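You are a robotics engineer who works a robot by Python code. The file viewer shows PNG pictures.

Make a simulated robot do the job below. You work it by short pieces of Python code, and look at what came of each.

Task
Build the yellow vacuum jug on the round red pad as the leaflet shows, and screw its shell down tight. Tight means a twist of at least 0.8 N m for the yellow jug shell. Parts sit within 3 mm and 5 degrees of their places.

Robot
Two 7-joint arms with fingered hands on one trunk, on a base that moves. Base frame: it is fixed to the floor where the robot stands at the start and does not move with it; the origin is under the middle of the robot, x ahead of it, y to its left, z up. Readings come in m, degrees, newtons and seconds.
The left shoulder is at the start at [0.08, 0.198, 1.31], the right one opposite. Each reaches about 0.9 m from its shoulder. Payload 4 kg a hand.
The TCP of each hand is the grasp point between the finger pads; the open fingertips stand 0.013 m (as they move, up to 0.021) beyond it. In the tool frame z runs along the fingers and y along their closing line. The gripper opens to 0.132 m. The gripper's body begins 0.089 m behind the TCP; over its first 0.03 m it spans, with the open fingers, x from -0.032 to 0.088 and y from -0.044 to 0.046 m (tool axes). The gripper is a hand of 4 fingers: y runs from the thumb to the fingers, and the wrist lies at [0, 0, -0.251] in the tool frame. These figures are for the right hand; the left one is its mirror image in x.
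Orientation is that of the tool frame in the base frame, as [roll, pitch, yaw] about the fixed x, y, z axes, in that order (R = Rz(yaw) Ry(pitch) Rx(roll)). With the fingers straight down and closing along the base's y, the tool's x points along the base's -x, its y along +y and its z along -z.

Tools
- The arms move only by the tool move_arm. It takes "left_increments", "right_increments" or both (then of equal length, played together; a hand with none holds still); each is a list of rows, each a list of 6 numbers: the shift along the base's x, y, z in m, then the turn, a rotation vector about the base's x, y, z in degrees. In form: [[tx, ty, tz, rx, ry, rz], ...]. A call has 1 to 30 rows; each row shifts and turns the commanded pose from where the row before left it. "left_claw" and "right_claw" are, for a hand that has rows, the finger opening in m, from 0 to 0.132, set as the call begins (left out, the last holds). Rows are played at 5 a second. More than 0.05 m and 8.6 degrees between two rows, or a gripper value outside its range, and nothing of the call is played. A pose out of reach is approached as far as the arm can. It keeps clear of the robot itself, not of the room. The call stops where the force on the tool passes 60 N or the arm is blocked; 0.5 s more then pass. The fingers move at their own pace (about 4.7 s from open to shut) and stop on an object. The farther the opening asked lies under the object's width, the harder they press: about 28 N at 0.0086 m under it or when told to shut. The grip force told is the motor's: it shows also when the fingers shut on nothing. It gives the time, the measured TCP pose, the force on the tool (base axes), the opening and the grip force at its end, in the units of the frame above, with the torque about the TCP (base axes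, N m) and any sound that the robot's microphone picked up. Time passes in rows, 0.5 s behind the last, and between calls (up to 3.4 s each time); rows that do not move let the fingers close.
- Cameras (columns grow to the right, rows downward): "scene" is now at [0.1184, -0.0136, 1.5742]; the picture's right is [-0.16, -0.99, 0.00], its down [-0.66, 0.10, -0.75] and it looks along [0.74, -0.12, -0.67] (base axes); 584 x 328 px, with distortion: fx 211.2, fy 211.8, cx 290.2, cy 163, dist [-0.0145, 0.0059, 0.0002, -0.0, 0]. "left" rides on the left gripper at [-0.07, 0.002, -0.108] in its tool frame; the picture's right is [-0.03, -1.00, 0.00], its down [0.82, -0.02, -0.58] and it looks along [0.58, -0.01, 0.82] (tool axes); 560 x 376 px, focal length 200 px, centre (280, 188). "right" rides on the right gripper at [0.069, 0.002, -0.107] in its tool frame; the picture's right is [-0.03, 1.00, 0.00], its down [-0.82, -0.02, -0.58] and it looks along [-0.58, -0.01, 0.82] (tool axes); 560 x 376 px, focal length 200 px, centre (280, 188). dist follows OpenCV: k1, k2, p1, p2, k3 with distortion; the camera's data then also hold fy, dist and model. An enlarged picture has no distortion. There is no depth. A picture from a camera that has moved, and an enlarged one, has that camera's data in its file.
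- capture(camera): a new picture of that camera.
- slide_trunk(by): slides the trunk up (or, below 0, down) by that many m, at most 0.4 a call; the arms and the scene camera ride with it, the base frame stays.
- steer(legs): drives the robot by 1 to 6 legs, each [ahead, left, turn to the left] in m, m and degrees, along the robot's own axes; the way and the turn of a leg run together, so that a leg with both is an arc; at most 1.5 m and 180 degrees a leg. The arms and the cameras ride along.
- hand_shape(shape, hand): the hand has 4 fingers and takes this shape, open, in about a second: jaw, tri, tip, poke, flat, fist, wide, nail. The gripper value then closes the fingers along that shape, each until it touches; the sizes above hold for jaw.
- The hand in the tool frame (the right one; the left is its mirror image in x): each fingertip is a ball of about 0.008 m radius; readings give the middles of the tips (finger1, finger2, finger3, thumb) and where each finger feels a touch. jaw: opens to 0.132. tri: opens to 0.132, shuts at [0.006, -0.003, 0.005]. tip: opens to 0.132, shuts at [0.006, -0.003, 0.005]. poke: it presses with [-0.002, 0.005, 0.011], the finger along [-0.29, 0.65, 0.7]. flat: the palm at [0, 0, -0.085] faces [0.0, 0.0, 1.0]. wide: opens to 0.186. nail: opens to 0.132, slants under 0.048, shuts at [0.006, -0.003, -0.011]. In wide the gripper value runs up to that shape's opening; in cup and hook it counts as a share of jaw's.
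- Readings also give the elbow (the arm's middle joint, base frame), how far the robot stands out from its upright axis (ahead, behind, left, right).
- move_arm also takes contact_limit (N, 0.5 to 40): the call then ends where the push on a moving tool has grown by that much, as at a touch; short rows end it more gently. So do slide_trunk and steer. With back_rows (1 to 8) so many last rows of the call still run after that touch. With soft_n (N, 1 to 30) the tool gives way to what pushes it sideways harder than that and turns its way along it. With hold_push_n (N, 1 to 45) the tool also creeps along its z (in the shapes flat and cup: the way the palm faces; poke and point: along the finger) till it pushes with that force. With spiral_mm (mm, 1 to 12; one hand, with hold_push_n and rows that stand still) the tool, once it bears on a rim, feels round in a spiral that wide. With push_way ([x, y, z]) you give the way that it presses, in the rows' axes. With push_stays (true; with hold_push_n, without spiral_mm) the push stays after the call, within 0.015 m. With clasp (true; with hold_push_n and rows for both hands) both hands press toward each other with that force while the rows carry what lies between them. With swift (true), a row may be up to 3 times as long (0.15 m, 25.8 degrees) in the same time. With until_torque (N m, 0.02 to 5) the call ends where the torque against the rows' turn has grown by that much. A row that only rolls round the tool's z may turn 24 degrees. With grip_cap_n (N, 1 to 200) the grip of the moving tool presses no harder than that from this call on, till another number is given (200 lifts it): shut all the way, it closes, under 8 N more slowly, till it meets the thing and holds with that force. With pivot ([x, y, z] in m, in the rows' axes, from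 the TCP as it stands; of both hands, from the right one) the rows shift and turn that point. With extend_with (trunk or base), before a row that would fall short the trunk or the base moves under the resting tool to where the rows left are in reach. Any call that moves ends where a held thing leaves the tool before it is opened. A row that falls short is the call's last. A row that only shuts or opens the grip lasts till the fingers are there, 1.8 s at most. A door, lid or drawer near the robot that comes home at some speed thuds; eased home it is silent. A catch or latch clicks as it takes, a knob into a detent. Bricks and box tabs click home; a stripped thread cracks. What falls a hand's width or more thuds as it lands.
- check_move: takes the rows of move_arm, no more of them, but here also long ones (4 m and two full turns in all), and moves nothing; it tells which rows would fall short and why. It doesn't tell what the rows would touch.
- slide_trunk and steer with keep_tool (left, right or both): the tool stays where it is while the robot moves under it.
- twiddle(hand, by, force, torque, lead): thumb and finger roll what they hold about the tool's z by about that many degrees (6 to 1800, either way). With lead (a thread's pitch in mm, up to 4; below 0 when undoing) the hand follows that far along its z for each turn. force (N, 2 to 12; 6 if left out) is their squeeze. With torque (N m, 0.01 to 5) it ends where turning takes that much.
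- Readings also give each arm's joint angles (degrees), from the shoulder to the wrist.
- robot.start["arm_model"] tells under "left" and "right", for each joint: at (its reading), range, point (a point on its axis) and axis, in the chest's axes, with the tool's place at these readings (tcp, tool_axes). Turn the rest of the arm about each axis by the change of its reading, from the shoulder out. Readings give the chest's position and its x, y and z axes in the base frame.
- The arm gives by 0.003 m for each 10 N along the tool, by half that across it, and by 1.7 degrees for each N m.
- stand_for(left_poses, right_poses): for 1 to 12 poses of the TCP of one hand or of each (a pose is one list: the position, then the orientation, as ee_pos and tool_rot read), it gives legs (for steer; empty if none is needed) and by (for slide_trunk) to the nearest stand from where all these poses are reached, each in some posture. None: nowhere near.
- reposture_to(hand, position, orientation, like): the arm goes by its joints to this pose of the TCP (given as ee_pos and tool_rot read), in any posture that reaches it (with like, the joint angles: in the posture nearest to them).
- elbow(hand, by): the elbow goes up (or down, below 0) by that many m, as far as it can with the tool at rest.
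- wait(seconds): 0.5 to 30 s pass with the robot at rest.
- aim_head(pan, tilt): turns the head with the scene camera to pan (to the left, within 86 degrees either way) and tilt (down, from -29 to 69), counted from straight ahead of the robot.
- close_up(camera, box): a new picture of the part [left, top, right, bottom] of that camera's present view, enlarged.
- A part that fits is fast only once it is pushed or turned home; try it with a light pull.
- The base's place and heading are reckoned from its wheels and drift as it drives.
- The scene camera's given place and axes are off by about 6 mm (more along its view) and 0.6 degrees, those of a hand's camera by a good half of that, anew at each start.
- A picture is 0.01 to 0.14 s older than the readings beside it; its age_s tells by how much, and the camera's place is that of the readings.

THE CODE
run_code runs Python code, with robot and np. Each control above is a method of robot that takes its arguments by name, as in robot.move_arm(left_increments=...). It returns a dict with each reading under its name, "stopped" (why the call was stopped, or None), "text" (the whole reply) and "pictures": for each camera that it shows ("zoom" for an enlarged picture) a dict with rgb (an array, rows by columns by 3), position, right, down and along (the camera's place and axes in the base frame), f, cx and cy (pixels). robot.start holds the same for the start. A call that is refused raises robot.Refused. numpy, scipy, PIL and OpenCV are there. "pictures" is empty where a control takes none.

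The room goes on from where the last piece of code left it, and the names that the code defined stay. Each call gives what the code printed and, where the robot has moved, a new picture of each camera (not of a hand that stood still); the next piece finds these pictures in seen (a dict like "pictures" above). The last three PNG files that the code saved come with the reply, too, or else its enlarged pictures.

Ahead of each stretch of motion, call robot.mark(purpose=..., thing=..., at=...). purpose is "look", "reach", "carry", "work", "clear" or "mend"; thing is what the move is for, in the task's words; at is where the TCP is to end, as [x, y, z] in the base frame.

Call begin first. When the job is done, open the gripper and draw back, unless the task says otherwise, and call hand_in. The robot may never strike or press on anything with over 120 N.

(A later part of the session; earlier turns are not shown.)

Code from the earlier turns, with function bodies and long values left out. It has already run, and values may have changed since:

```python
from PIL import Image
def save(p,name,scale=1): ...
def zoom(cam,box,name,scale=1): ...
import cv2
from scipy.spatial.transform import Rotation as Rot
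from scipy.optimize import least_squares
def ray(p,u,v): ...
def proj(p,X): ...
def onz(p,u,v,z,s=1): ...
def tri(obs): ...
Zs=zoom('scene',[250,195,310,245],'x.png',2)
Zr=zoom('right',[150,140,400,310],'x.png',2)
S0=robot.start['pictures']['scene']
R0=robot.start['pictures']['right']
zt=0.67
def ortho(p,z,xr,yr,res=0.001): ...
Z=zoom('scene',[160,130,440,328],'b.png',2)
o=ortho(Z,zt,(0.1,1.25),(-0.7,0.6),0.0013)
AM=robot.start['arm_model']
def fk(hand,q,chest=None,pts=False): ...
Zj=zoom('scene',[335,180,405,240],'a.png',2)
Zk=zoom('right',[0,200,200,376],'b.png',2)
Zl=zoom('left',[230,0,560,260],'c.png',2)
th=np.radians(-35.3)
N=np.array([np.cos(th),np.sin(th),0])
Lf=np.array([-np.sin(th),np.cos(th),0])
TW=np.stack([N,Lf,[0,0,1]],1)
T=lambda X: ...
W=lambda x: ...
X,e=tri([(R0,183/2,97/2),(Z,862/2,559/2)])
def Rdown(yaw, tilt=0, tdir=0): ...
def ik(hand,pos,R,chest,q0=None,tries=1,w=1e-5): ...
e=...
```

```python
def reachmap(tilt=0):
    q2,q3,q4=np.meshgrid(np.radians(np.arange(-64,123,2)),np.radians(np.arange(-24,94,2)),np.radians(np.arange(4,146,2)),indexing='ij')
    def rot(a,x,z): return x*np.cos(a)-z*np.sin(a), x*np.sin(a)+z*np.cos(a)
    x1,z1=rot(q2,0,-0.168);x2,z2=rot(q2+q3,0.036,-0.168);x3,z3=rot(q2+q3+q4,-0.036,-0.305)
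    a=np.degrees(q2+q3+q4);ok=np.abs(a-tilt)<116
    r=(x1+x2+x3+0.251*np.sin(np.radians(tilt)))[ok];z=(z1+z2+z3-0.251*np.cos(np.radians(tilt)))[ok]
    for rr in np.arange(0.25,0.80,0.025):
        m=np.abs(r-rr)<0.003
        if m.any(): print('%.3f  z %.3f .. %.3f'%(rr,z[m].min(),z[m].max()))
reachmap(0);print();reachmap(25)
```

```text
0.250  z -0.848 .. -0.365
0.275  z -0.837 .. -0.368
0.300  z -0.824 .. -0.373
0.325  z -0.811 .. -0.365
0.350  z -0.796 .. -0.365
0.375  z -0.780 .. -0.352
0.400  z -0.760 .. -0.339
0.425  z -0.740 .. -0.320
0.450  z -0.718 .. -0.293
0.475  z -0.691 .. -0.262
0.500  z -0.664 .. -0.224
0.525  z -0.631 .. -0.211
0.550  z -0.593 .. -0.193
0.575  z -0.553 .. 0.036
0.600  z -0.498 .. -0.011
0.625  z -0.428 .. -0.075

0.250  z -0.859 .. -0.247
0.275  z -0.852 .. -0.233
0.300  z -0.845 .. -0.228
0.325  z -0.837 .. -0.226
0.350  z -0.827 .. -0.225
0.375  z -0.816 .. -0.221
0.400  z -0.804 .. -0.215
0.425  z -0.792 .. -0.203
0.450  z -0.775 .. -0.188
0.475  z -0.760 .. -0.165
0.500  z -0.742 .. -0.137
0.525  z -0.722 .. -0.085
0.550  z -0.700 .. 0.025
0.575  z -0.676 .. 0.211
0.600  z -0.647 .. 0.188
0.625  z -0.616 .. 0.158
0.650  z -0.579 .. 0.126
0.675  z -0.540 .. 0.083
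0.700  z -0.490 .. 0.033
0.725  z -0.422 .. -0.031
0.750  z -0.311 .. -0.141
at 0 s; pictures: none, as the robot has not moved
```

```python
def show(r,h=None):
    global st
    st={**st,**r}
    print('t',r.get('clock'),'stopped:',r.get('stopped'))
    for k,v in r.items():
        if k in('text','pictures','stopped','clock','chest axes','arm_model','stands out'):continue
        if h and k.startswith('left' if h=='right' else 'right'):continue
        print('  ',k,v)
st=dict(robot.start)
robot.mark(purpose='reach',thing='jug base',at=W([0.71,0.48,1.02]).tolist())
r=robot.slide_trunk(by=0.08)
r=robot.steer(legs=[[0.441,0.213,-34.9]])
show(r)
r=robot.aim_head(pan=0,tilt=66)
st.update(r);print(r['text'])
```

```text
t 5.0 stopped: None
   left_ee_pos [0.8554, -0.0081, 1.0198]
   left_tool_rot [-180.0, -0.2, 145.5]
   left_force [-0.4, -0.2, -1.0]
   left_wrist_torque [0.02, 0.0, -0.03]
   left_gripper_width 0.132
   left_finger_force 0.1
   left_shape jaw
   left_fingertips [[-0.018, 0.0738, 0.0055], [0.0181, 0.0738, 0.0049], [0.0184, -0.0739, 0.0043], [-0.0178, -0.0735, 0.0053]]
   left_joint angles [-9.8, -54.3, 90.3, 79.8, 113.0, 156.1, -147.2]
   left_elbow [0.645, 0.1973, 1.1723]
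   right_ee_pos [0.698, -0.247, 0.9853]
   right_tool_rot [180.0, 0.0, 145.5]
   right_force [0.7, -1.1, -0.4]
   right_wrist_torque [0.0, 0.02, 0.01]
   right_gripper_width 0.1319
   right_finger_force 0.0
   right_shape jaw
   right_fingertips [[0.0182, 0.0741, 0.0051], [-0.0179, 0.0746, 0.0049], [-0.0172, -0.0747, 0.0051], [0.0189, -0.0742, 0.0044]]
   right_joint angles [-12.2, -40.4, 69.0, 89.2, 106.7, 163.0, 28.9]
   right_elbow [0.428, -0.1392, 1.1284]
   trunk travel left (down, up) [-0.795, 0.045]
   robot x, y, heading [0.4732, 0.0702, -34.4]
   chest position [0.4753, 0.07, 1.3852]
   head pan, tilt [-8.9, 41.8]
clock: 6.3
left_ee_pos: [0.8541, -0.0072, 1.0203]
left_tool_rot: [-180.0, -0.2, 145.5]
left_force: [0.0, -0.9, -0.3]
left_wrist_torque: [0.0, -0.02, 0.0]
left_gripper_width: 0.132
left_finger_force: 0.1
left_shape: jaw
left_fingertips: [[-0.018, 0.0738, 0.0055], [0.0181, 0.0738, 0.0049], [0.0184, -0.0739, 0.0043], [-0.0178, -0.0735, 0.0053]]
left_joint angles: [-9.8, -54.3, 90.3, 79.8, 113.0, 156.0, -147.2]
left_elbow: [0.6462, 0.1961, 1.1719]
right_ee_pos: [0.6983, -0.2455, 0.9862]
right_tool_rot: [180.0, 0.0, 145.5]
right_force: [-0.3, 0.3, -0.2]
right_wrist_torque: [-0.03, -0.03, -0.01]
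right_gripper_width: 0.1319
right_finger_force: 0.1
right_shape: jaw
right_fingertips: [[0.0182, 0.0741, 0.0051], [-0.0179, 0.0746, 0.0049], [-0.0172, -0.0747, 0.0051], [0.0189, -0.0742, 0.0044]]
right_joint angles: [-12.2, -40.5, 69.0, 89.3, 106.7, 163.0, 28.9]
right_elbow: [0.4304, -0.1372, 1.1248]
trunk travel left (down, up): [-0.795, 0.045]
robot x, y, heading: [0.4732, 0.0702, -34.4]
stands out: [0.453, 0.275, 0.282, 0.284]
chest position: [0.4759, 0.0716, 1.385]
chest axes: [[0.8248, -0.5655, -0.0009], [0.5655, 0.8248, 0.0], [0.0008, -0.0005, 1.0]]
head pan, tilt: [0.0, 66.0]
at 6 s; pictures: scene, right, left
```

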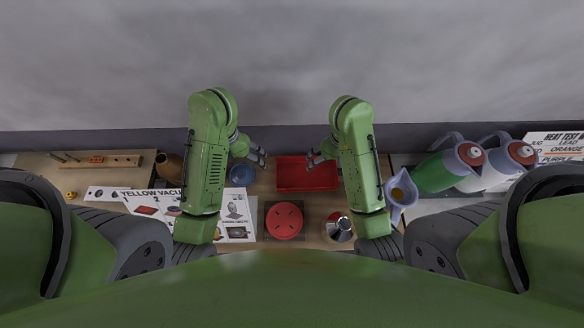

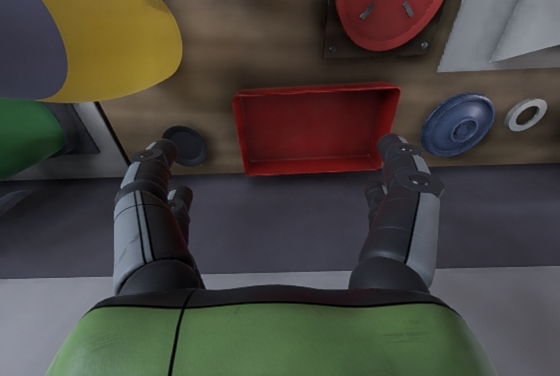

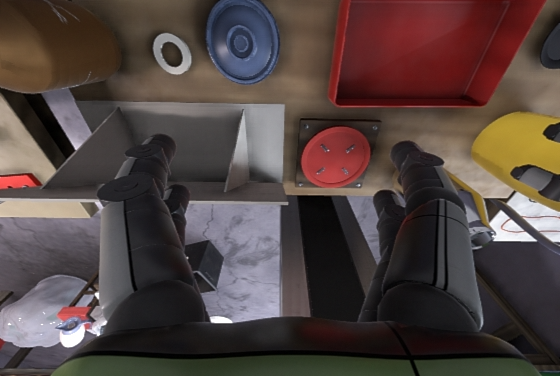

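```python
P1=dict(seen)
A1=zoom('left',[140,0,300,107],'a.png',2)
A2=zoom('right',[410,75,560,175],'b.png',2)
A3=zoom('right',[145,115,225,175],'c.png',2)
for k in P1: print(k,T(P1[k]['position']))
```

```text
scene [0.4382 0.3337 1.6177]
right [0.6424 0.2038 1.0926]
left [0.7715 0.4911 1.1292]
at 6 s; pictures: a.png, b.png, c.png
```

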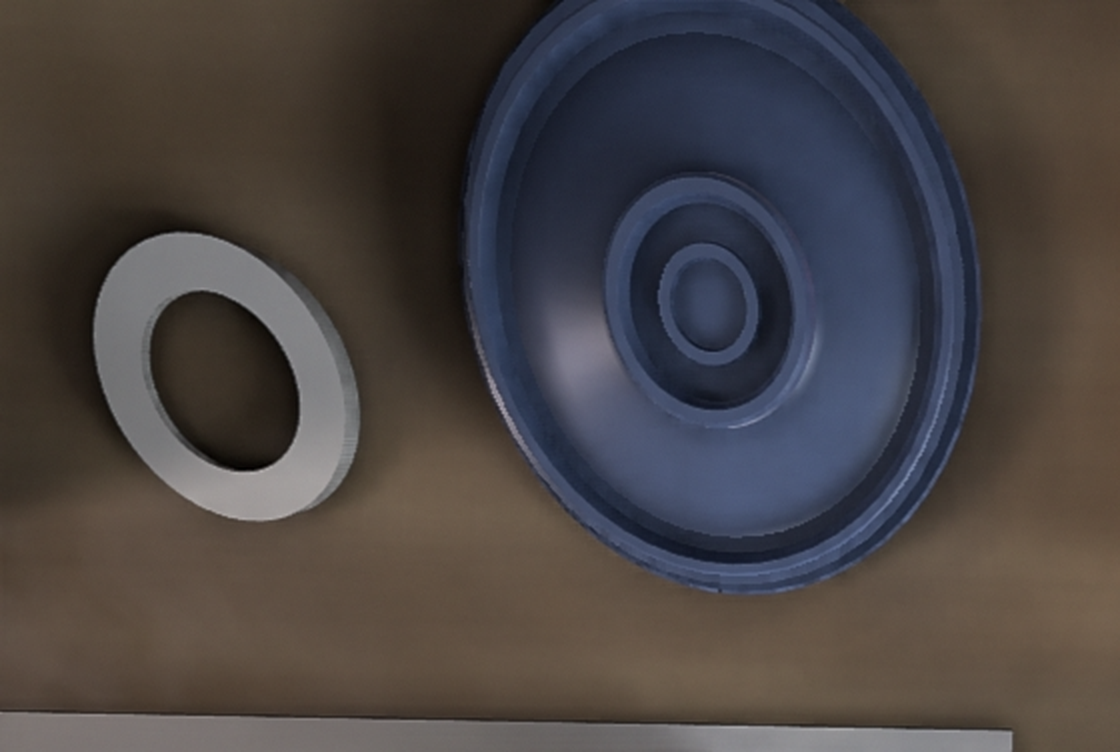

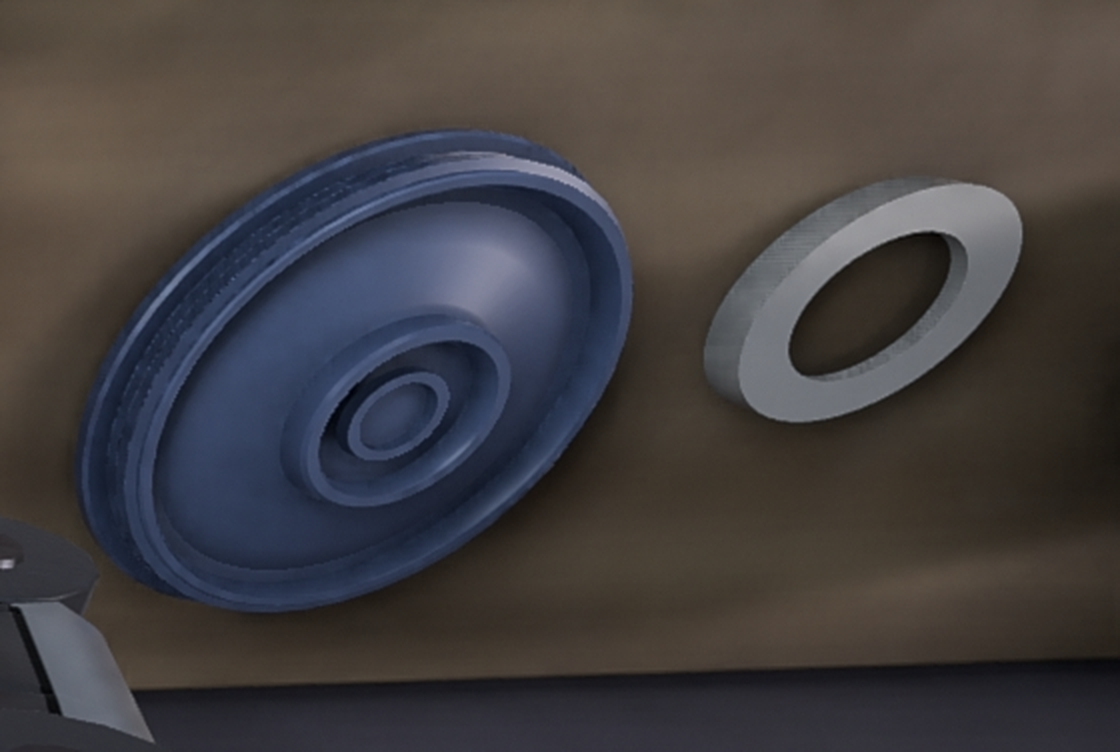

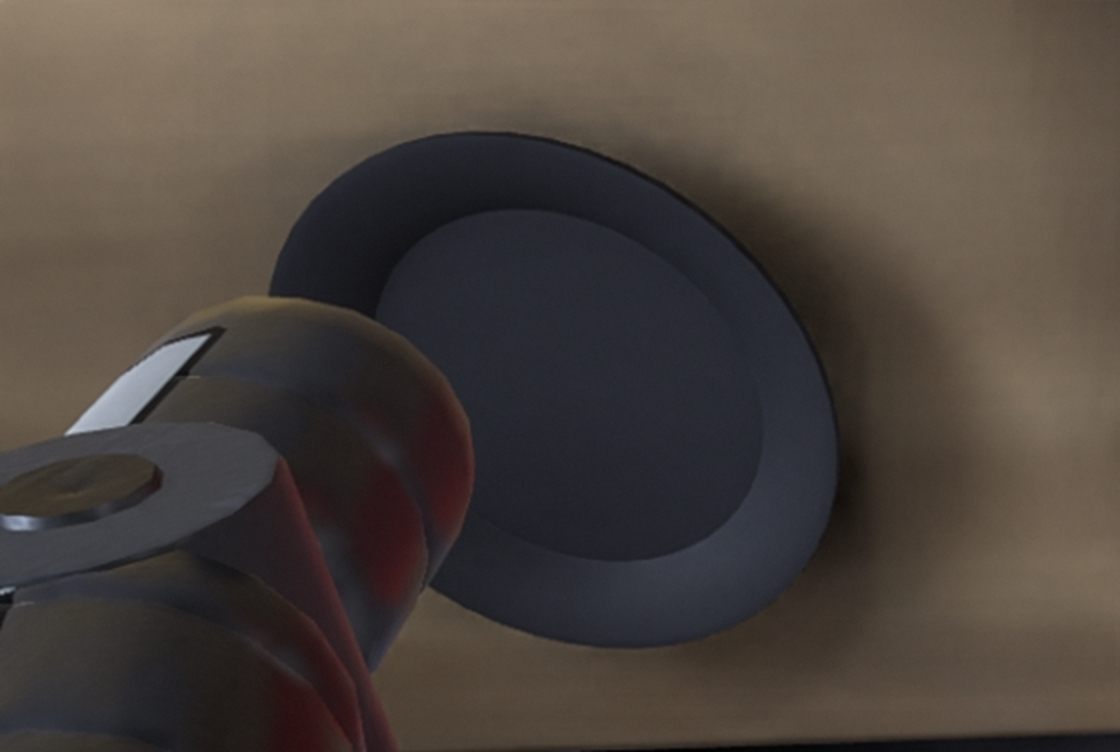

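```python
B1=zoom('left',[280,112,400,195],'a.png',2)
B2=zoom('right',[310,0,450,90],'b.png',2)
B3=zoom('scene',[245,195,335,246],'c.png',2)
```

```text
at 6 s; pictures: a.png, b.png, c.png
```

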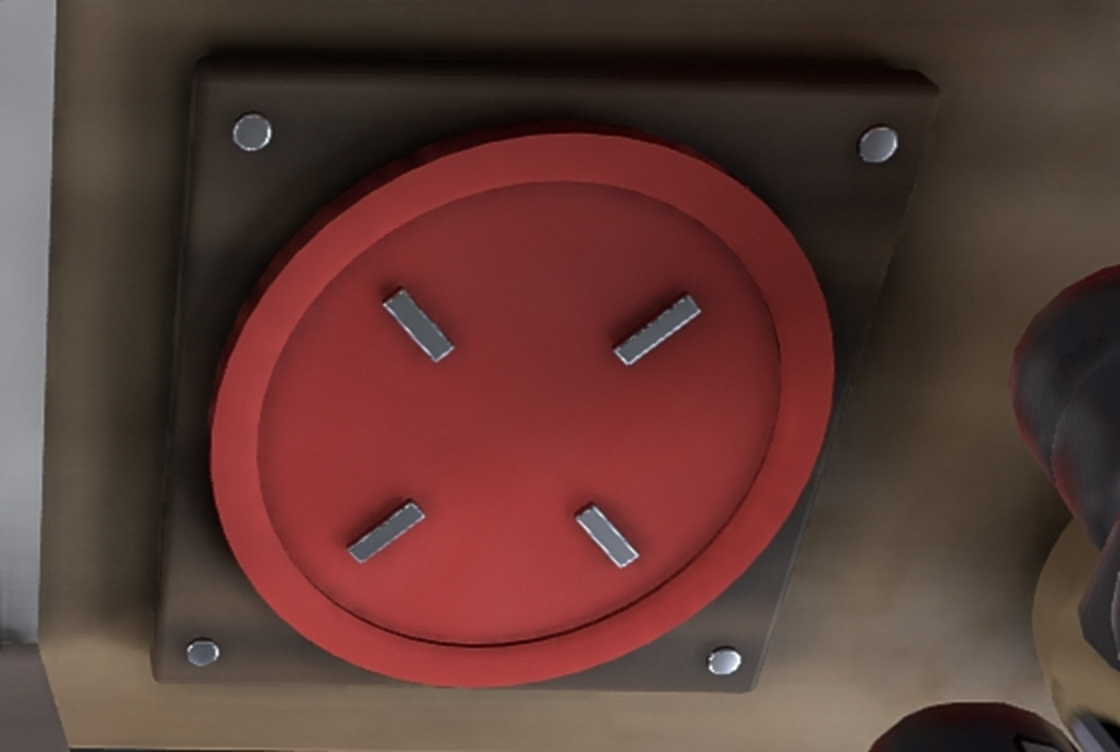

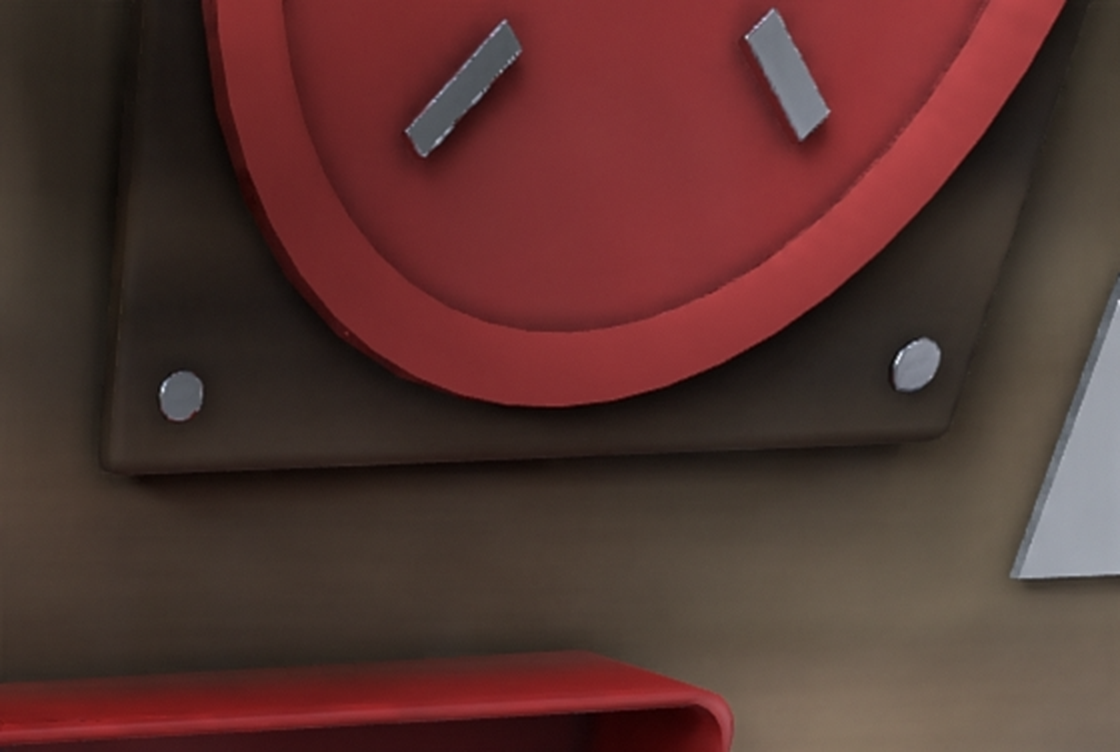

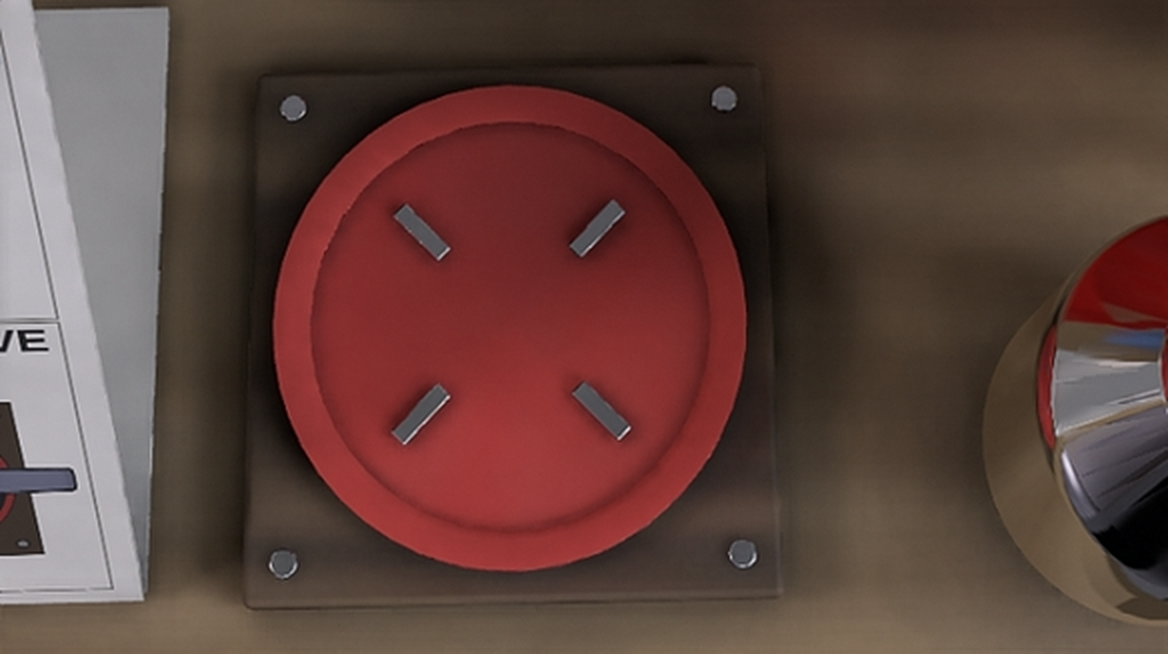

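```python
def circ(c,r,n=72,a0=0,a1=360):
    a=np.radians(np.linspace(a0,a1,n,endpoint=False));return np.array(c)+r*np.stack([np.cos(a),np.sin(a),0*a],1)
def fitc(obs,z0,fixz=False,s=2,r0=None):
    rays=[ray(p,u/s,v/s) for p,pts in obs for u,v in pts]
    O=np.array([a for a,b in rays]);D=np.array([b for a,b in rays])
    def hit(z): return O+D*((z-O[:,2])/D[:,2])[:,None]
    H=hit(z0);c=H.mean(0)
    def f(x):
        H=hit(z0 if fixz else x[2]);return np.r_[np.linalg.norm(H[:,:2]-x[:2],axis=1)-(r0 or x[3]),1e-4*(x[2]-z0)]
    r=least_squares(f,[c[0],c[1],z0,r0 or np.linalg.norm(H-c,axis=1).mean()])
    return r.x[:3],round(r.x[3],4),round(float(np.std(r.fun)),5)
def pc(n,*a,**k):
    c,r,e=fitc(*a,**k);print(n,'T',T(c),'r',r,'err',e);return c,r
for n,o in {'FL':[(B1,252,131),(B2,917,364),(B3,292,108)],'FR':[(B1,878,144),(B2,181,396),(B3,724,98)],'NL':[(B1,203,652),(B3,283,564)],'NR':[(B1,724,661),(B3,742,553)],'ribFL':[(B1,418,325),(B2,787,75),(B3,421,232)],'ribFR':[(B1,657,329),(B2,463,88),(B3,597,228)]}.items():
    X,e=tri([(p,u/2,v/2) for p,u,v in o]);print(n,T(X),e,[T(onz(p,u,v,0.687,2))[:2] for p,u,v in o])
padin1=[(560,181),(780,370),(470,646),(259,450),(340,272),(700,228),(690,548),(320,597)]
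padin2=[(283,10),(320,190),(420,297),(560,331),(700,296),(850,177),(980,10)]
padin3=[(510,122),(710,325),(510,531),(311,328),(370,180),(650,179),(650,474),(370,474)]
pc('pad in',[(B1,padin1),(B2,padin2),(B3,padin3)],0.695)
for o in [(B1,padin1),(B2,padin2),(B3,padin3)]: pc(' ',[o],0.695,True)
boss1=[(695,173),(606,280),(725,426),(810,320),(640,202),(775,218),(640,380)]
boss2=[(455,324),(511,378),(360,506),(303,455),(350,368),(460,465)]
pc('boss',[(A1,boss1),(A2,boss2)],0.69)
rim1=[(466,230),(740,583),(956,320),(520,460),(900,500),(900,110),(520,50)]
rim2=[(490,170),(632,295),(270,611),(138,490),(250,280),(520,485),(400,575)]
pc('rim',[(A1,rim1),(A2,rim2)],0.69)
ring1=[(185,232),(94,335),(255,520),(346,420),(140,455),(295,290)]
ring2=[(965,182),(1023,235),(800,422),(739,370),(820,245),(940,362)]
pc('ring',[(A1,ring1),(A2,ring2)],0.68)
pc('ring in',[(A1,[(203,290),(142,355),(245,471),(300,405),(170,430),(272,328)]),(A2,[(935,231),(968,262),(820,381),(789,350),(840,267),(920,343)])],0.68)
pc('flange',[(A1,[(981,310),(750,594),(930,500),(920,100),(815,0)]),(A2,[(76,470),(150,290),(300,165),(450,128),(110,570)])],0.675)
pc('cushion',[(A3,[(270,290),(340,175),(480,131),(650,178),(790,310),(838,460),(780,595),(630,648),(440,595)])],0.69,True)
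X,e=tri([(A1,1012/2,729/2),(B2,1011/2,579/2),(B3,169/2,7/2)]);print('stand corner',T(X),e)
C1=zoom('scene',[315,203,375,247],'a.png',2)
C2=zoom('scene',[215,155,275,200],'b.png',2)
C3=zoom('left',[0,0,320,215],'c.png',2)
```

```text
FL [0.643  0.4314 0.7169] [0.0044, 0.0053, 0.0059] [array([0.6288, 0.4275]), array([0.643 , 0.4429]), array([0.6545, 0.4389])]
FR [0.6471 0.2885 0.7232] [0.0042, 0.0047, 0.0049] [array([0.632 , 0.2727]), array([0.6469, 0.2916]), array([0.6601, 0.2891])]
NL [0.5021 0.4294 0.7281] [0.0008, 0.0008] [array([0.4741, 0.4239]), array([0.5053, 0.433 ])]
NR [0.5064 0.2884 0.7291] [0.0023, 0.0023] [array([0.4773, 0.2694]), array([0.5109, 0.2841])]
ribFL [0.6014 0.3868 0.726 ] [0.0047, 0.0052, 0.0049] [array([0.5797, 0.378 ]), array([0.5978, 0.3999]), array([0.6126, 0.3925])]
ribFR [0.6031 0.33   0.7284] [0.0044, 0.0049, 0.0046] [array([0.5812, 0.3152]), array([0.599 , 0.3386]), array([0.6148, 0.3326])]
pad in T [0.5732 0.3576 0.7258] r 0.0638 err 0.0038
  T [0.5536 0.3499 0.695 ] r 0.0683 err 0.00108
  T [0.5705 0.3636 0.695 ] r 0.0667 err 0.00065
  T [0.5823 0.361  0.695 ] r 0.0666 err 0.00028
boss T [0.7746 0.5553 0.7178] r 0.0239 err 0.00147
rim T [0.7749 0.5563 0.7063] r 0.0591 err 0.00266
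ring T [0.7544 0.6865 0.6934] r 0.0307 err 0.00223
ring in T [0.7546 0.6866 0.6932] r 0.0196 err 0.00227
flange T [0.7737 0.5529 0.6929] r 0.0634 err 0.00208
cushion T [ 0.8174 -0.0037  0.69  ] r 0.0474 err 0.00023
stand corner [0.6812 0.4779 0.6986] [0.0048, 0.0053, 0.0066]
at 6 s; pictures: a.png, b.png, c.png
```

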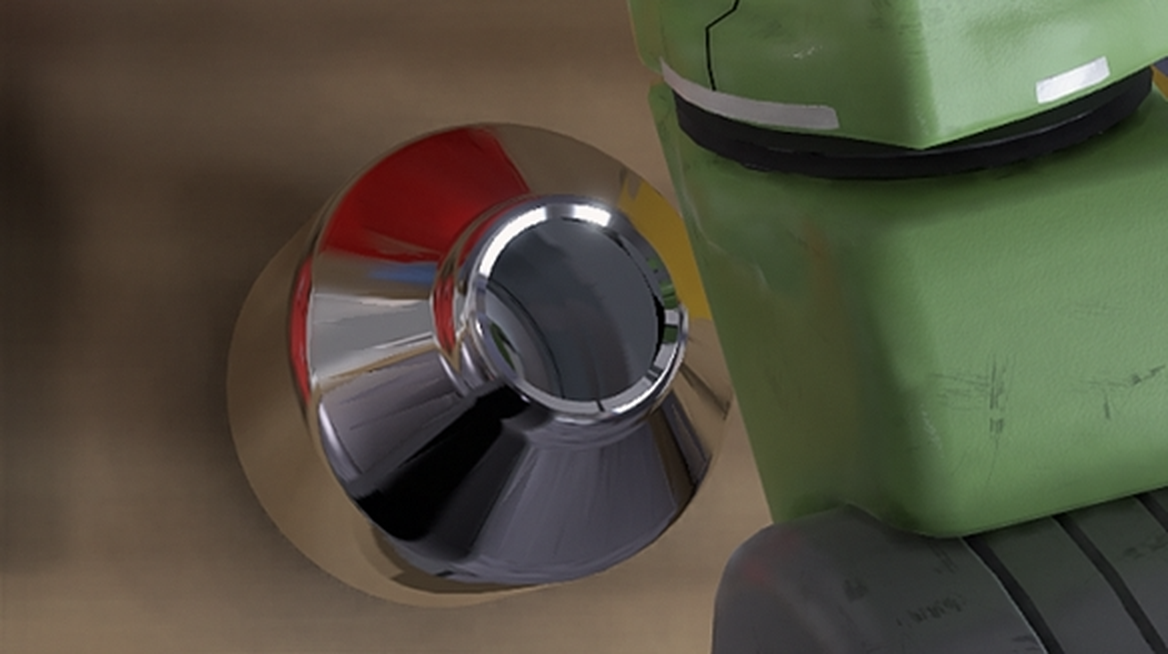

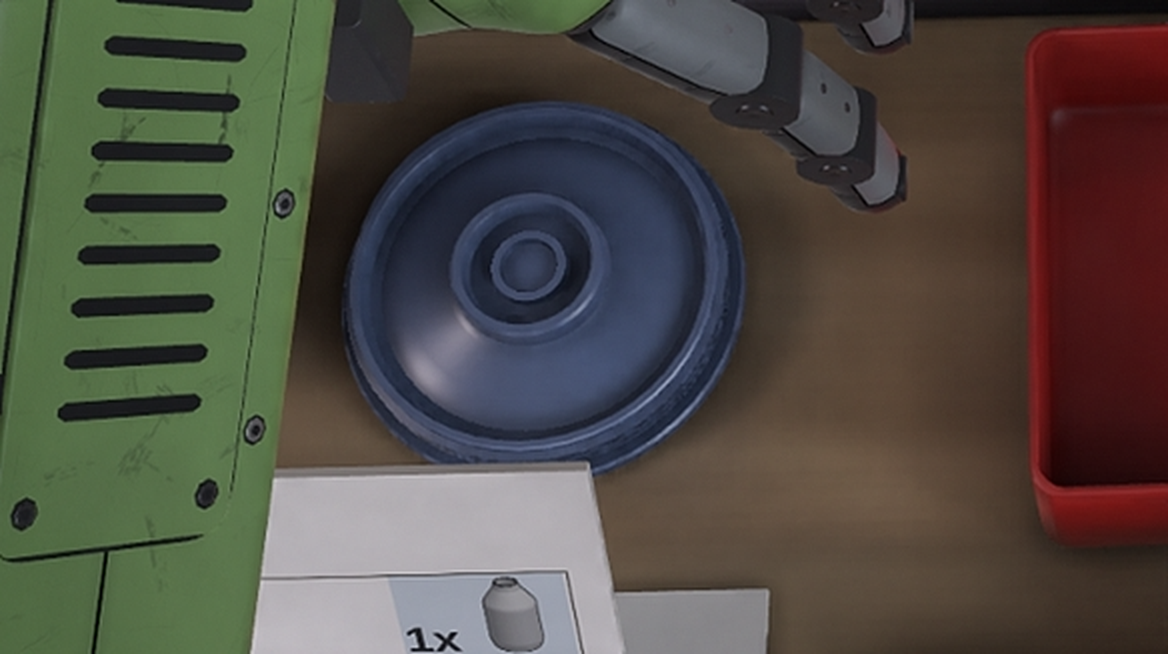

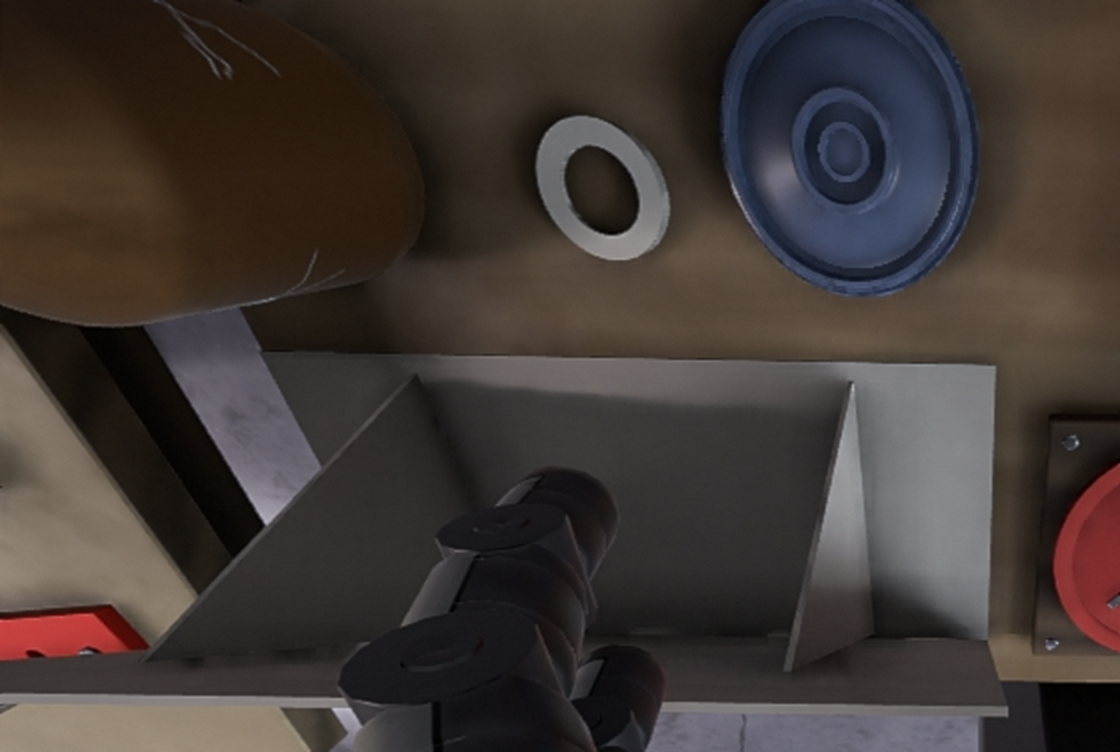

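```python
OBS=[];ENT={}
def addp(name,cam,pose,p,u,v,s=2,sig=0.0004): OBS.append(dict(k='p',n=name,cam=cam,pose=pose,p=p,D=np.array([ray(p,u/s,v/s)[1]]),sig=sig))
def addc(name,cam,pose,p,pts,s=2,sig=0.0005): OBS.append(dict(k='c',n=name,cam=cam,pose=pose,p=p,D=np.array([ray(p,u/s,v/s)[1] for u,v in pts]),sig=sig))
CAL={c:np.zeros(7) for c in('left','right','scene')};PN={};STAND={};stand_of={0:0};REFSTAND=1
def sof(pose): return stand_of.get(pose,1)
def camfix(p,cal,pn=None,sd=None):
    A=np.stack([p['right'],p['down'],p['along']],1)
    o=np.array(p['position'])+A@cal[:3];A2=A@Rot.from_rotvec(cal[3:6]).as_matrix()
    if pn is not None: o=o+pn[:3];A2=Rot.from_rotvec(pn[3:]).as_matrix()@A2
    if sd is not None:
        Rz=Rot.from_rotvec([0,0,sd[2]]).as_matrix();c=np.array([0.68,-0.04,0]);o=Rz@(o-c)+c+[sd[0],sd[1],0];A2=Rz@A2
    return o,A,A2
def cor(p,cam,pose=None):
    o,A,A2=camfix(p,CAL[cam],PN.get((cam,pose)),STAND.get(sof(pose)) if pose is not None else None)
    q=dict(p);q.update(position=o,right=A2[:,0],down=A2[:,1],along=A2[:,2]);q['f']=p['f']*(1+CAL[cam][6])
    if 'fy' in p:q['fy']=p['fy']*(1+CAL[cam][6])
    return q
PRI={}
def BA(verbose=True):
    idx={};x0=[]
    def reg(k,v):
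        if k not in idx: idx[k]=slice(len(x0),len(x0)+len(v));x0.extend(v)
    for c in CAL: reg(('cal',c),CAL[c])
    for o in OBS:
        reg(('pn',o['cam'],o['pose']),PN.get((o['cam'],o['pose']),np.zeros(6)))
        if sof(o['pose'])!=REFSTAND: reg(('sd',sof(o['pose'])),STAND.get(sof(o['pose']),np.zeros(3)))
        O=np.array(o['p']['position']);z0=Z0.get(o['n'],0.71);H=O+o['D']*((z0-O[2])/o['D'][:,2])[:,None];c=H.mean(0)
        if o['k']=='p': reg(('e',o['n']),ENT.get(o['n'],c))
        else:
            ax=o['n'].split('.')[0];reg(('e',ax),ENT.get(ax,c[:2]));reg(('e',o['n']),ENT.get(o['n'],[z0,np.linalg.norm(H-c,axis=1).mean()]))
    def ro(o,x):
        cal=x[idx['cal',o['cam']]];s=sof(o['pose'])
        O,A,A2=camfix(o['p'],cal,x[idx['pn',o['cam'],o['pose']]],x[idx['sd',s]] if s!=REFSTAND else None)
        D=(o['D']@A*[1,1,1+cal[6]])@A2.T;e=x[idx['e',o['n']]]
        if o['k']=='p': return np.cross(D[0],e-O)
        H=O+D*((e[0]-O[2])/D[:,2])[:,None]
        return np.linalg.norm(H[:,:2]-x[idx['e',o['n'].split('.')[0]]],axis=1)-e[1]
    blocks=[]
    for o in OBS:
        ks=[('cal',o['cam']),('pn',o['cam'],o['pose']),('e',o['n'])]
        if o['k']=='c':ks.append(('e',o['n'].split('.')[0]))
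        if sof(o['pose'])!=REFSTAND:ks.append(('sd',sof(o['pose'])))
        blocks.append((lambda x,o=o:ro(o,x)/o['sig'],ks))
    for k,s in idx.items():
        if k[0]=='cal':
            m=1 if k[1]=='scene' else 0.6;sg=np.r_[m*np.array([0.004,0.004,0.007]),m*np.radians([0.45]*3),0.004]
        elif k[0]=='pn': sg=np.r_[[0.0007]*3,np.radians([0.05]*3)]
        elif k[0]=='sd': sg=np.array([0.02,0.02,0.03])
        else: continue
        blocks.append((lambda x,s=s,sg=sg:x[s]/sg,[k]))
    for (n,i),(v,sg) in PRI.items(): blocks.append((lambda x,n=n,i=i,v=v,sg=sg:np.array([(x[idx['e',n]][i]-v)/sg]),[('e',n)]))
    x=np.array(x0,float)
    for it in range(12):
        rs=[b(x) for b,ks in blocks];J=np.zeros((sum(map(len,rs)),len(x)));i=0
        for (b,ks),r in zip(blocks,rs):
            for k in ks:
                for j in range(idx[k].start,idx[k].stop):
                    y=x.copy();y[j]+=1e-6;J[i:i+len(r),j]=(b(y)-r)/1e-6
            i+=len(r)
        r=np.concatenate(rs);w=1/np.sqrt(np.maximum(1,np.abs(r)/2.5));H=(J*w[:,None]).T@(J*w[:,None])+np.eye(len(x))*25
        dx=-np.linalg.solve(H,(J*w[:,None]).T@(r*w));x+=dx
        if np.abs(dx).max()<2e-5:break
    sdv=np.sqrt(np.diag(np.linalg.inv(H)))
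    for k,s in idx.items():
        if k[0]=='cal':CAL[k[1]]=x[s];print(k[1],x[s][:3],np.degrees(x[s][3:6]),round(x[s][6],4),'+-',sdv[s][:3])
        elif k[0]=='pn':PN[k[1],k[2]]=x[s]
        elif k[0]=='sd':STAND[k[1]]=x[s];print(k,x[s])
        else:
            ENT[k[1]]=x[s]
            if verbose is True or any(k[1].startswith(v) for v in verbose): print(k[1],T(x[s]) if len(x[s])==3 else (x[s] if '.' in k[1] else T(np.r_[x[s],0])[:2]),'+-',sdv[s])
    print('rms',np.sqrt(np.mean(r**2)).round(2),'bad',[(o['n'],o['cam'],o['pose'],np.abs(ro(o,x)).max().round(4)) for o in OBS if np.abs(ro(o,x)).max()>3*o['sig']])
Z0={}
cm={id(B1):'left',id(B2):'right',id(B3):'scene',id(A1):'left',id(A2):'right',id(A3):'right',id(C1):'scene',id(C2):'scene',id(C3):'left'}
for n,o in {'FL':[(B1,252,131),(B2,917,364),(B3,292,108)],'FR':[(B1,878,144),(B2,181,396),(B3,724,98)],'NL':[(B1,203,652),(B3,283,564)],'NR':[(B1,724,661),(B3,742,553)],'ribFL':[(B1,418,325),(B2,787,75),(B3,421,232)],'ribFR':[(B1,657,329),(B2,463,88),(B3,597,228)],'ribNL':[(B1,386,531),(B3,420,414)],'ribNR':[(B1,607,536),(B3,601,410)],'standc':[(A1,1012,729),(B2,1017,580),(B3,169,7)],'leaftop':[(C2,588,462),(C3,1006,708)]}.items():
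    for p,u,v in o: addp(n,cm[id(p)],1,p,u,v)
Z0['leaftop']=0.95
for n,a,b in [('NR',(633,578),(760,316)),('FL',(464,106),(790,568)),('ribNR',(576,409),(771,415)),('ribFL',(509,223),(784,515)),('ribNL',(431,347),(858,459)),('ribFR',(650,280),(700,480))]:
    addp(n,'scene',0,Zs,*a);addp(n,'right',0,Zr,*b,sig=0.0007)
addp('NL','scene',0,Zs,261,412);addp('FR','scene',0,Zs,810,242)
for p,pts in [(B1,padin1),(B2,padin2),(B3,padin3)]: addc('pad.in',cm[id(p)],1,p,pts,sig=0.001)
addc('base.boss','left',1,A1,boss1);addc('base.boss','right',1,A2,boss2)
for p,u,v in [(A1,708,304),(A2,398,416),(C2,528,265)]: addp('bossc',cm[id(p)],1,p,u,v)
addc('base.rim','left',1,A1,rim1,sig=0.001);addc('base.rim','right',1,A2,rim2,sig=0.001)
addc('ring.out','left',1,A1,ring1);addc('ring.out','right',1,A2,ring2)
addc('ring.in','left',1,A1,[(203,290),(142,355),(245,471),(300,405),(170,430),(272,328)]);addc('ring.in','right',1,A2,[(935,231),(968,262),(820,381),(789,350),(840,267),(920,343)])
addc('ring.bot','left',1,A1,[(359,405),(340,335),(335,490)]);addc('ring.bot','right',1,A2,[(703,360),(740,280),(820,208),(910,178)])
addc('base.fl','left',1,A1,[(981,310),(750,594),(930,500),(920,100),(815,0)],sig=0.001);addc('base.fl','right',1,A2,[(76,470),(150,290),(300,165),(450,128),(110,570)],sig=0.001)
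BA()
D1=zoom('left',[320,0,560,160],'a.png',2)
D2=zoom('right',[220,65,410,192],'b.png',2)
D3=zoom('scene',[262,148,352,198],'c.png',2)
```

```text
left [-0.0013 -0.0012  0.0022] [ 0.1374  0.3153 -0.1069] -0.0011 +- [0.0019 0.0021 0.0026]
right [-0.0013  0.0019 -0.0066] [ 0.0696  0.1482 -0.0236] -0.0019 +- [0.0019 0.002  0.0025]
scene [0.0011 0.0025 0.0004] [-0.4865  0.2851  0.3971] -0.0001 +- [0.0026 0.0032 0.0042]
FL [0.6392 0.4311 0.7131] +- [0.0022 0.0021 0.004 ]
FR [0.6432 0.2864 0.7141] +- [0.0021 0.002  0.004 ]
NL [0.4948 0.427  0.713 ] +- [0.0022 0.0022 0.004 ]
NR [0.4987 0.2826 0.7139] +- [0.0023 0.0021 0.0041]
ribFL [0.5969 0.3863 0.7204] +- [0.0021 0.0021 0.0039]
ribFR [0.5985 0.3287 0.7211] +- [0.0021 0.002  0.0039]
ribNL [0.5396 0.3848 0.7207] +- [0.0022 0.0021 0.0039]
ribNR [0.5411 0.3272 0.7208] +- [0.0022 0.002  0.004 ]
standc [0.6778 0.4776 0.6978] +- [0.0023 0.0022 0.0041]
leaftop [0.6367 0.4777 0.9616] +- [0.002  0.0019 0.0028]
('sd', 0) [0.001  0.0045 0.0177]
pad [0.5688 0.3567] +- [0.0022 0.0021]
pad.in [0.7182 0.0646] +- [0.004  0.0005]
base [0.7733 0.5549] +- [0.0027 0.0022]
base.boss [0.724  0.0237] +- [0.0041 0.0002]
bossc [0.7737 0.5554 0.7212] +- [0.0027 0.0022 0.0041]
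base.rim [0.7136 0.0582] +- [0.0042 0.0005]
ring [0.7522 0.681 ] +- [0.0032 0.0028]
ring.out [0.7041 0.0301] +- [0.0045 0.0003]
ring.in [0.7041 0.0191] +- [0.0045 0.0002]
ring.bot [0.6942 0.03  ] +- [0.0045 0.0005]
base.fl [0.6958 0.064 ] +- [0.0042 0.0006]
rms 0.57 bad []
at 6 s; pictures: a.png, b.png, c.png
```

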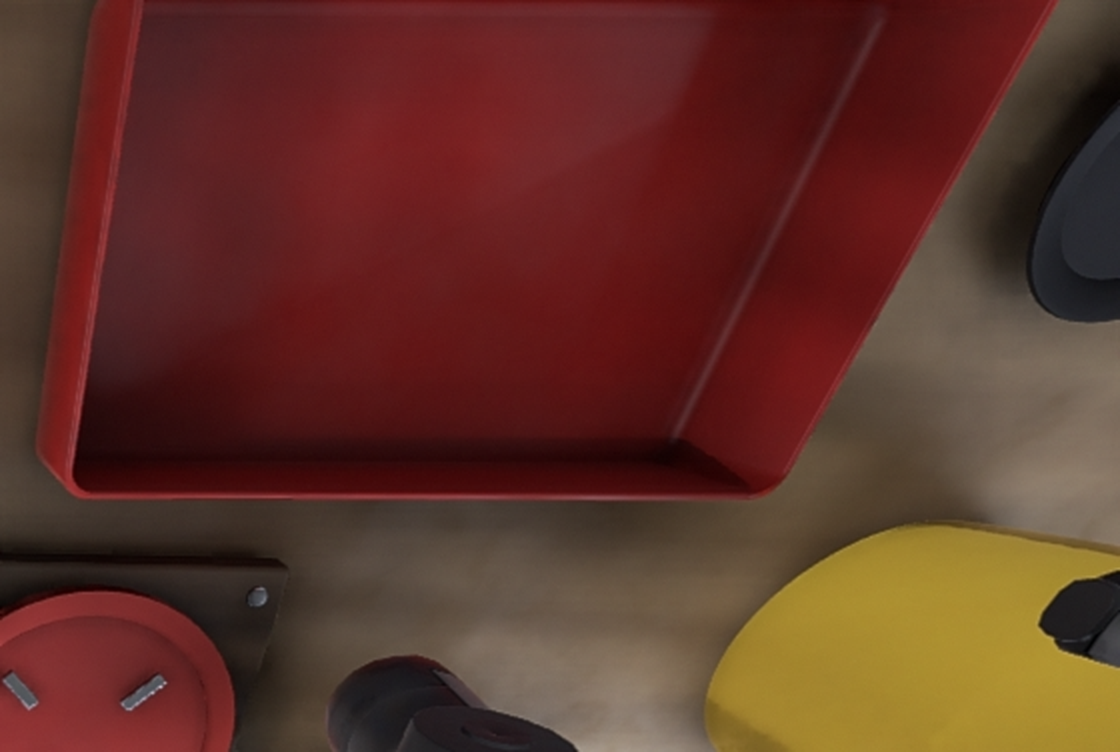

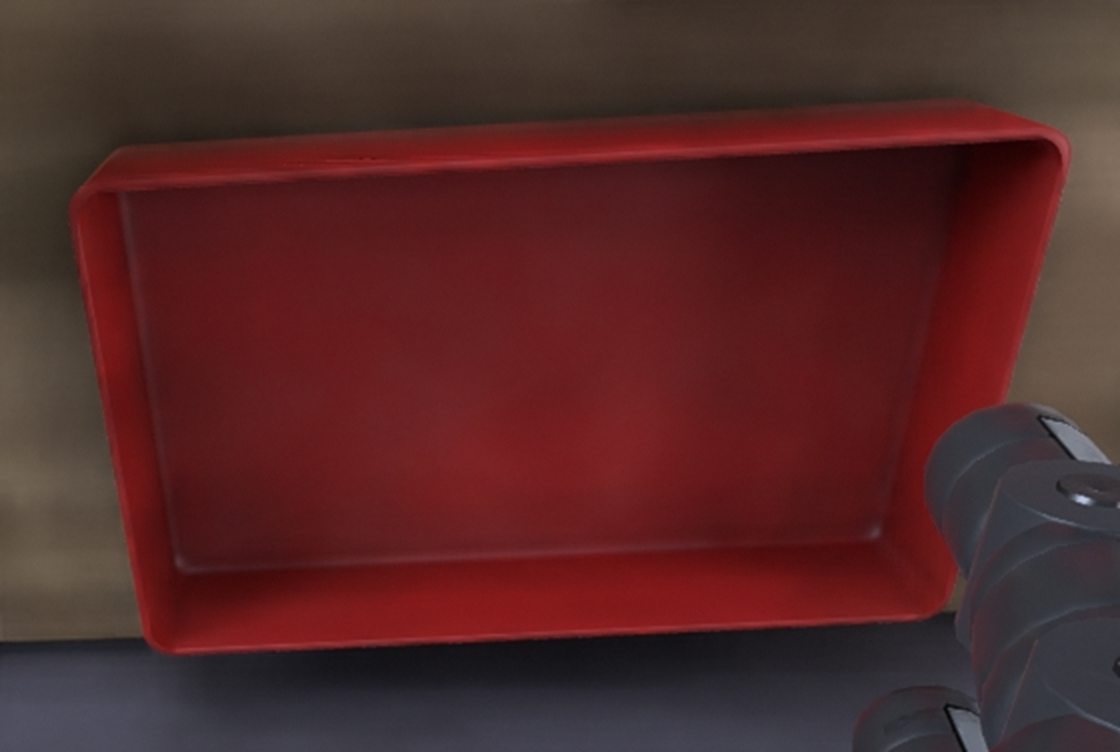

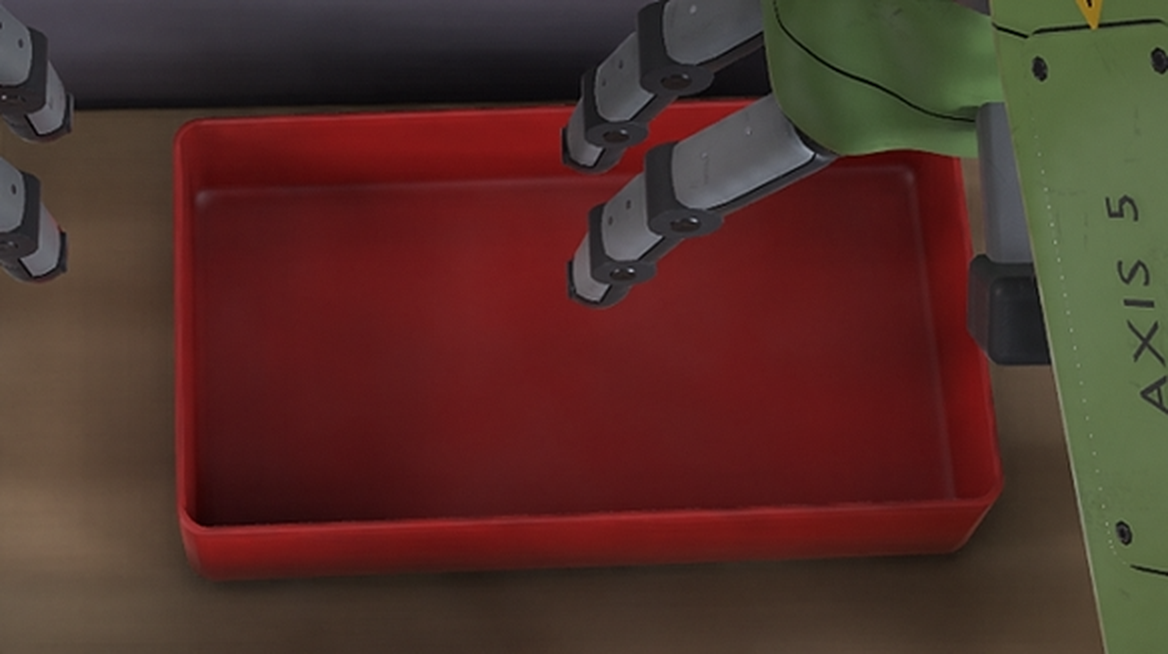

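```python
def chest(s=None):
    s=s or st;return np.array(s['chest position']),np.array(s['chest axes']).T
def draw(p,curves,name,s=2,col=(0,255,255)):
    im=cv2.resize(p['rgb'],None,fx=s,fy=s,interpolation=cv2.INTER_CUBIC)
    for c in curves:
        for u,v in proj(p,c)*s:
            if abs(u)<1e4 and abs(v)<1e4: cv2.circle(im,(int(round(u*8)),int(round(v*8))),8,col,-1,cv2.LINE_AA,3)
    Image.fromarray(im).save(name)
def seg(P,n=20): return np.concatenate([np.linspace(a,b,n) for a,b in zip(P[:-1],P[1:])])
E=cor(zoom('scene',[110,75,420,250],'a.png',2),'scene')
cs=[]
for h in('left','right'):
    t,R_,P=fk(h,st[h+'_joint angles'],chest(),True);print(T(P),t-st[h+'_ee_pos']);cs.append(seg(P))
    for i in(4,5):
        d=P[i]-E['position'];d/=np.linalg.norm(d);a=np.cross(d,[1,0,0]);a/=np.linalg.norm(a);b=np.cross(d,a)
        cs.append(P[i]+0.05*np.array([a*np.cos(x)+b*np.sin(x) for x in np.linspace(0,6.28,50)]))
draw(E,cs,'a.png')
Rr=cor(P1['right'],'right');Ss=cor(P1['scene'],'scene')
for p,(u,v) in[(Rr,(280,272)),(Ss,(292,123)),(cor(S0,'scene',0),(300,152))]:
    o,d=ray(p,u,v);o=T(o);d=T(d);print([ (o+d*(n-o[0])/d[0]).round(3) for n in(0.88,0.92,0.96,1.0)])
print('back edge',T(onz(Rr,220,174,0.694)))
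Ll=cor(P1['left'],'left')
for u,v in[(121,58),(112,75),(100,20)]:print('vase',T(onz(Ll,u,v,0.694)))
for z in(0.85,0.9,0.95):print('vase top',T(onz(cor(S0,'scene',0),219,139,z)),T(onz(Ss,160,158,z)))
print('tray',T(tri([(cor(D1,'left'),78/2,490/2),(cor(D2,'right'),1060/2,135/2),(cor(D3,'scene'),188/2,528/2)])[0]),T(tri([(cor(D1,'left'),770/2,490/2),(cor(D2,'right'),78/2,192/2),(cor(D3,'scene'),995/2,500/2)])[0]))
```

```text
[[0.4228 0.5321 1.4852]
 [0.4228 0.5321 1.3851]
 [0.2881 0.5533 1.2871]
 [0.4145 0.5334 1.1725]
 [0.5167 0.5173 1.1825]
 [0.7014 0.4883 1.2727]
 [0.7013 0.4883 1.2027]
 [0.7014 0.4885 1.0214]] [0.0006 0.0005 0.0011]
[[0.4288 0.137  1.4852]
 [0.4288 0.137  1.3851]
 [0.3225 0.1124 1.2574]
 [0.4315 0.1377 1.127 ]
 [0.532  0.161  1.1407]
 [0.7108 0.2025 1.2375]
 [0.7107 0.2026 1.1675]
 [0.7106 0.2028 0.9861]] [-0.0011  0.0004 -0.0001]
[array([0.88 , 0.201, 0.949]), array([0.92 , 0.2  , 0.924]), array([0.96 , 0.2  , 0.899]), array([1.   , 0.2  , 0.874])]
[array([0.88 , 0.327, 0.963]), array([0.92 , 0.327, 0.904]), array([0.96 , 0.327, 0.845]), array([1.   , 0.326, 0.787])]
[array([0.88 , 0.388, 0.882]), array([0.92 , 0.405, 0.847]), array([0.96 , 0.422, 0.811]), array([1.   , 0.44 , 0.775])]
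back edge [0.8835 0.0591 0.694 ]
vase [0.7424 0.7787 0.694 ]
vase [0.7141 0.8068 0.694 ]
vase [0.7948 0.7917 0.694 ]
vase top [0.8118 0.8739 0.85  ] [0.7875 0.8558 0.85  ]
vase top [0.763  0.8169 0.9   ] [0.7645 0.8216 0.9   ]
vase top [0.7142 0.76   0.95  ] [0.7416 0.7875 0.95  ]
tray [0.6928 0.3891 0.7566] [0.7044 0.1272 0.7561]
at 6 s; pictures: a.png
```

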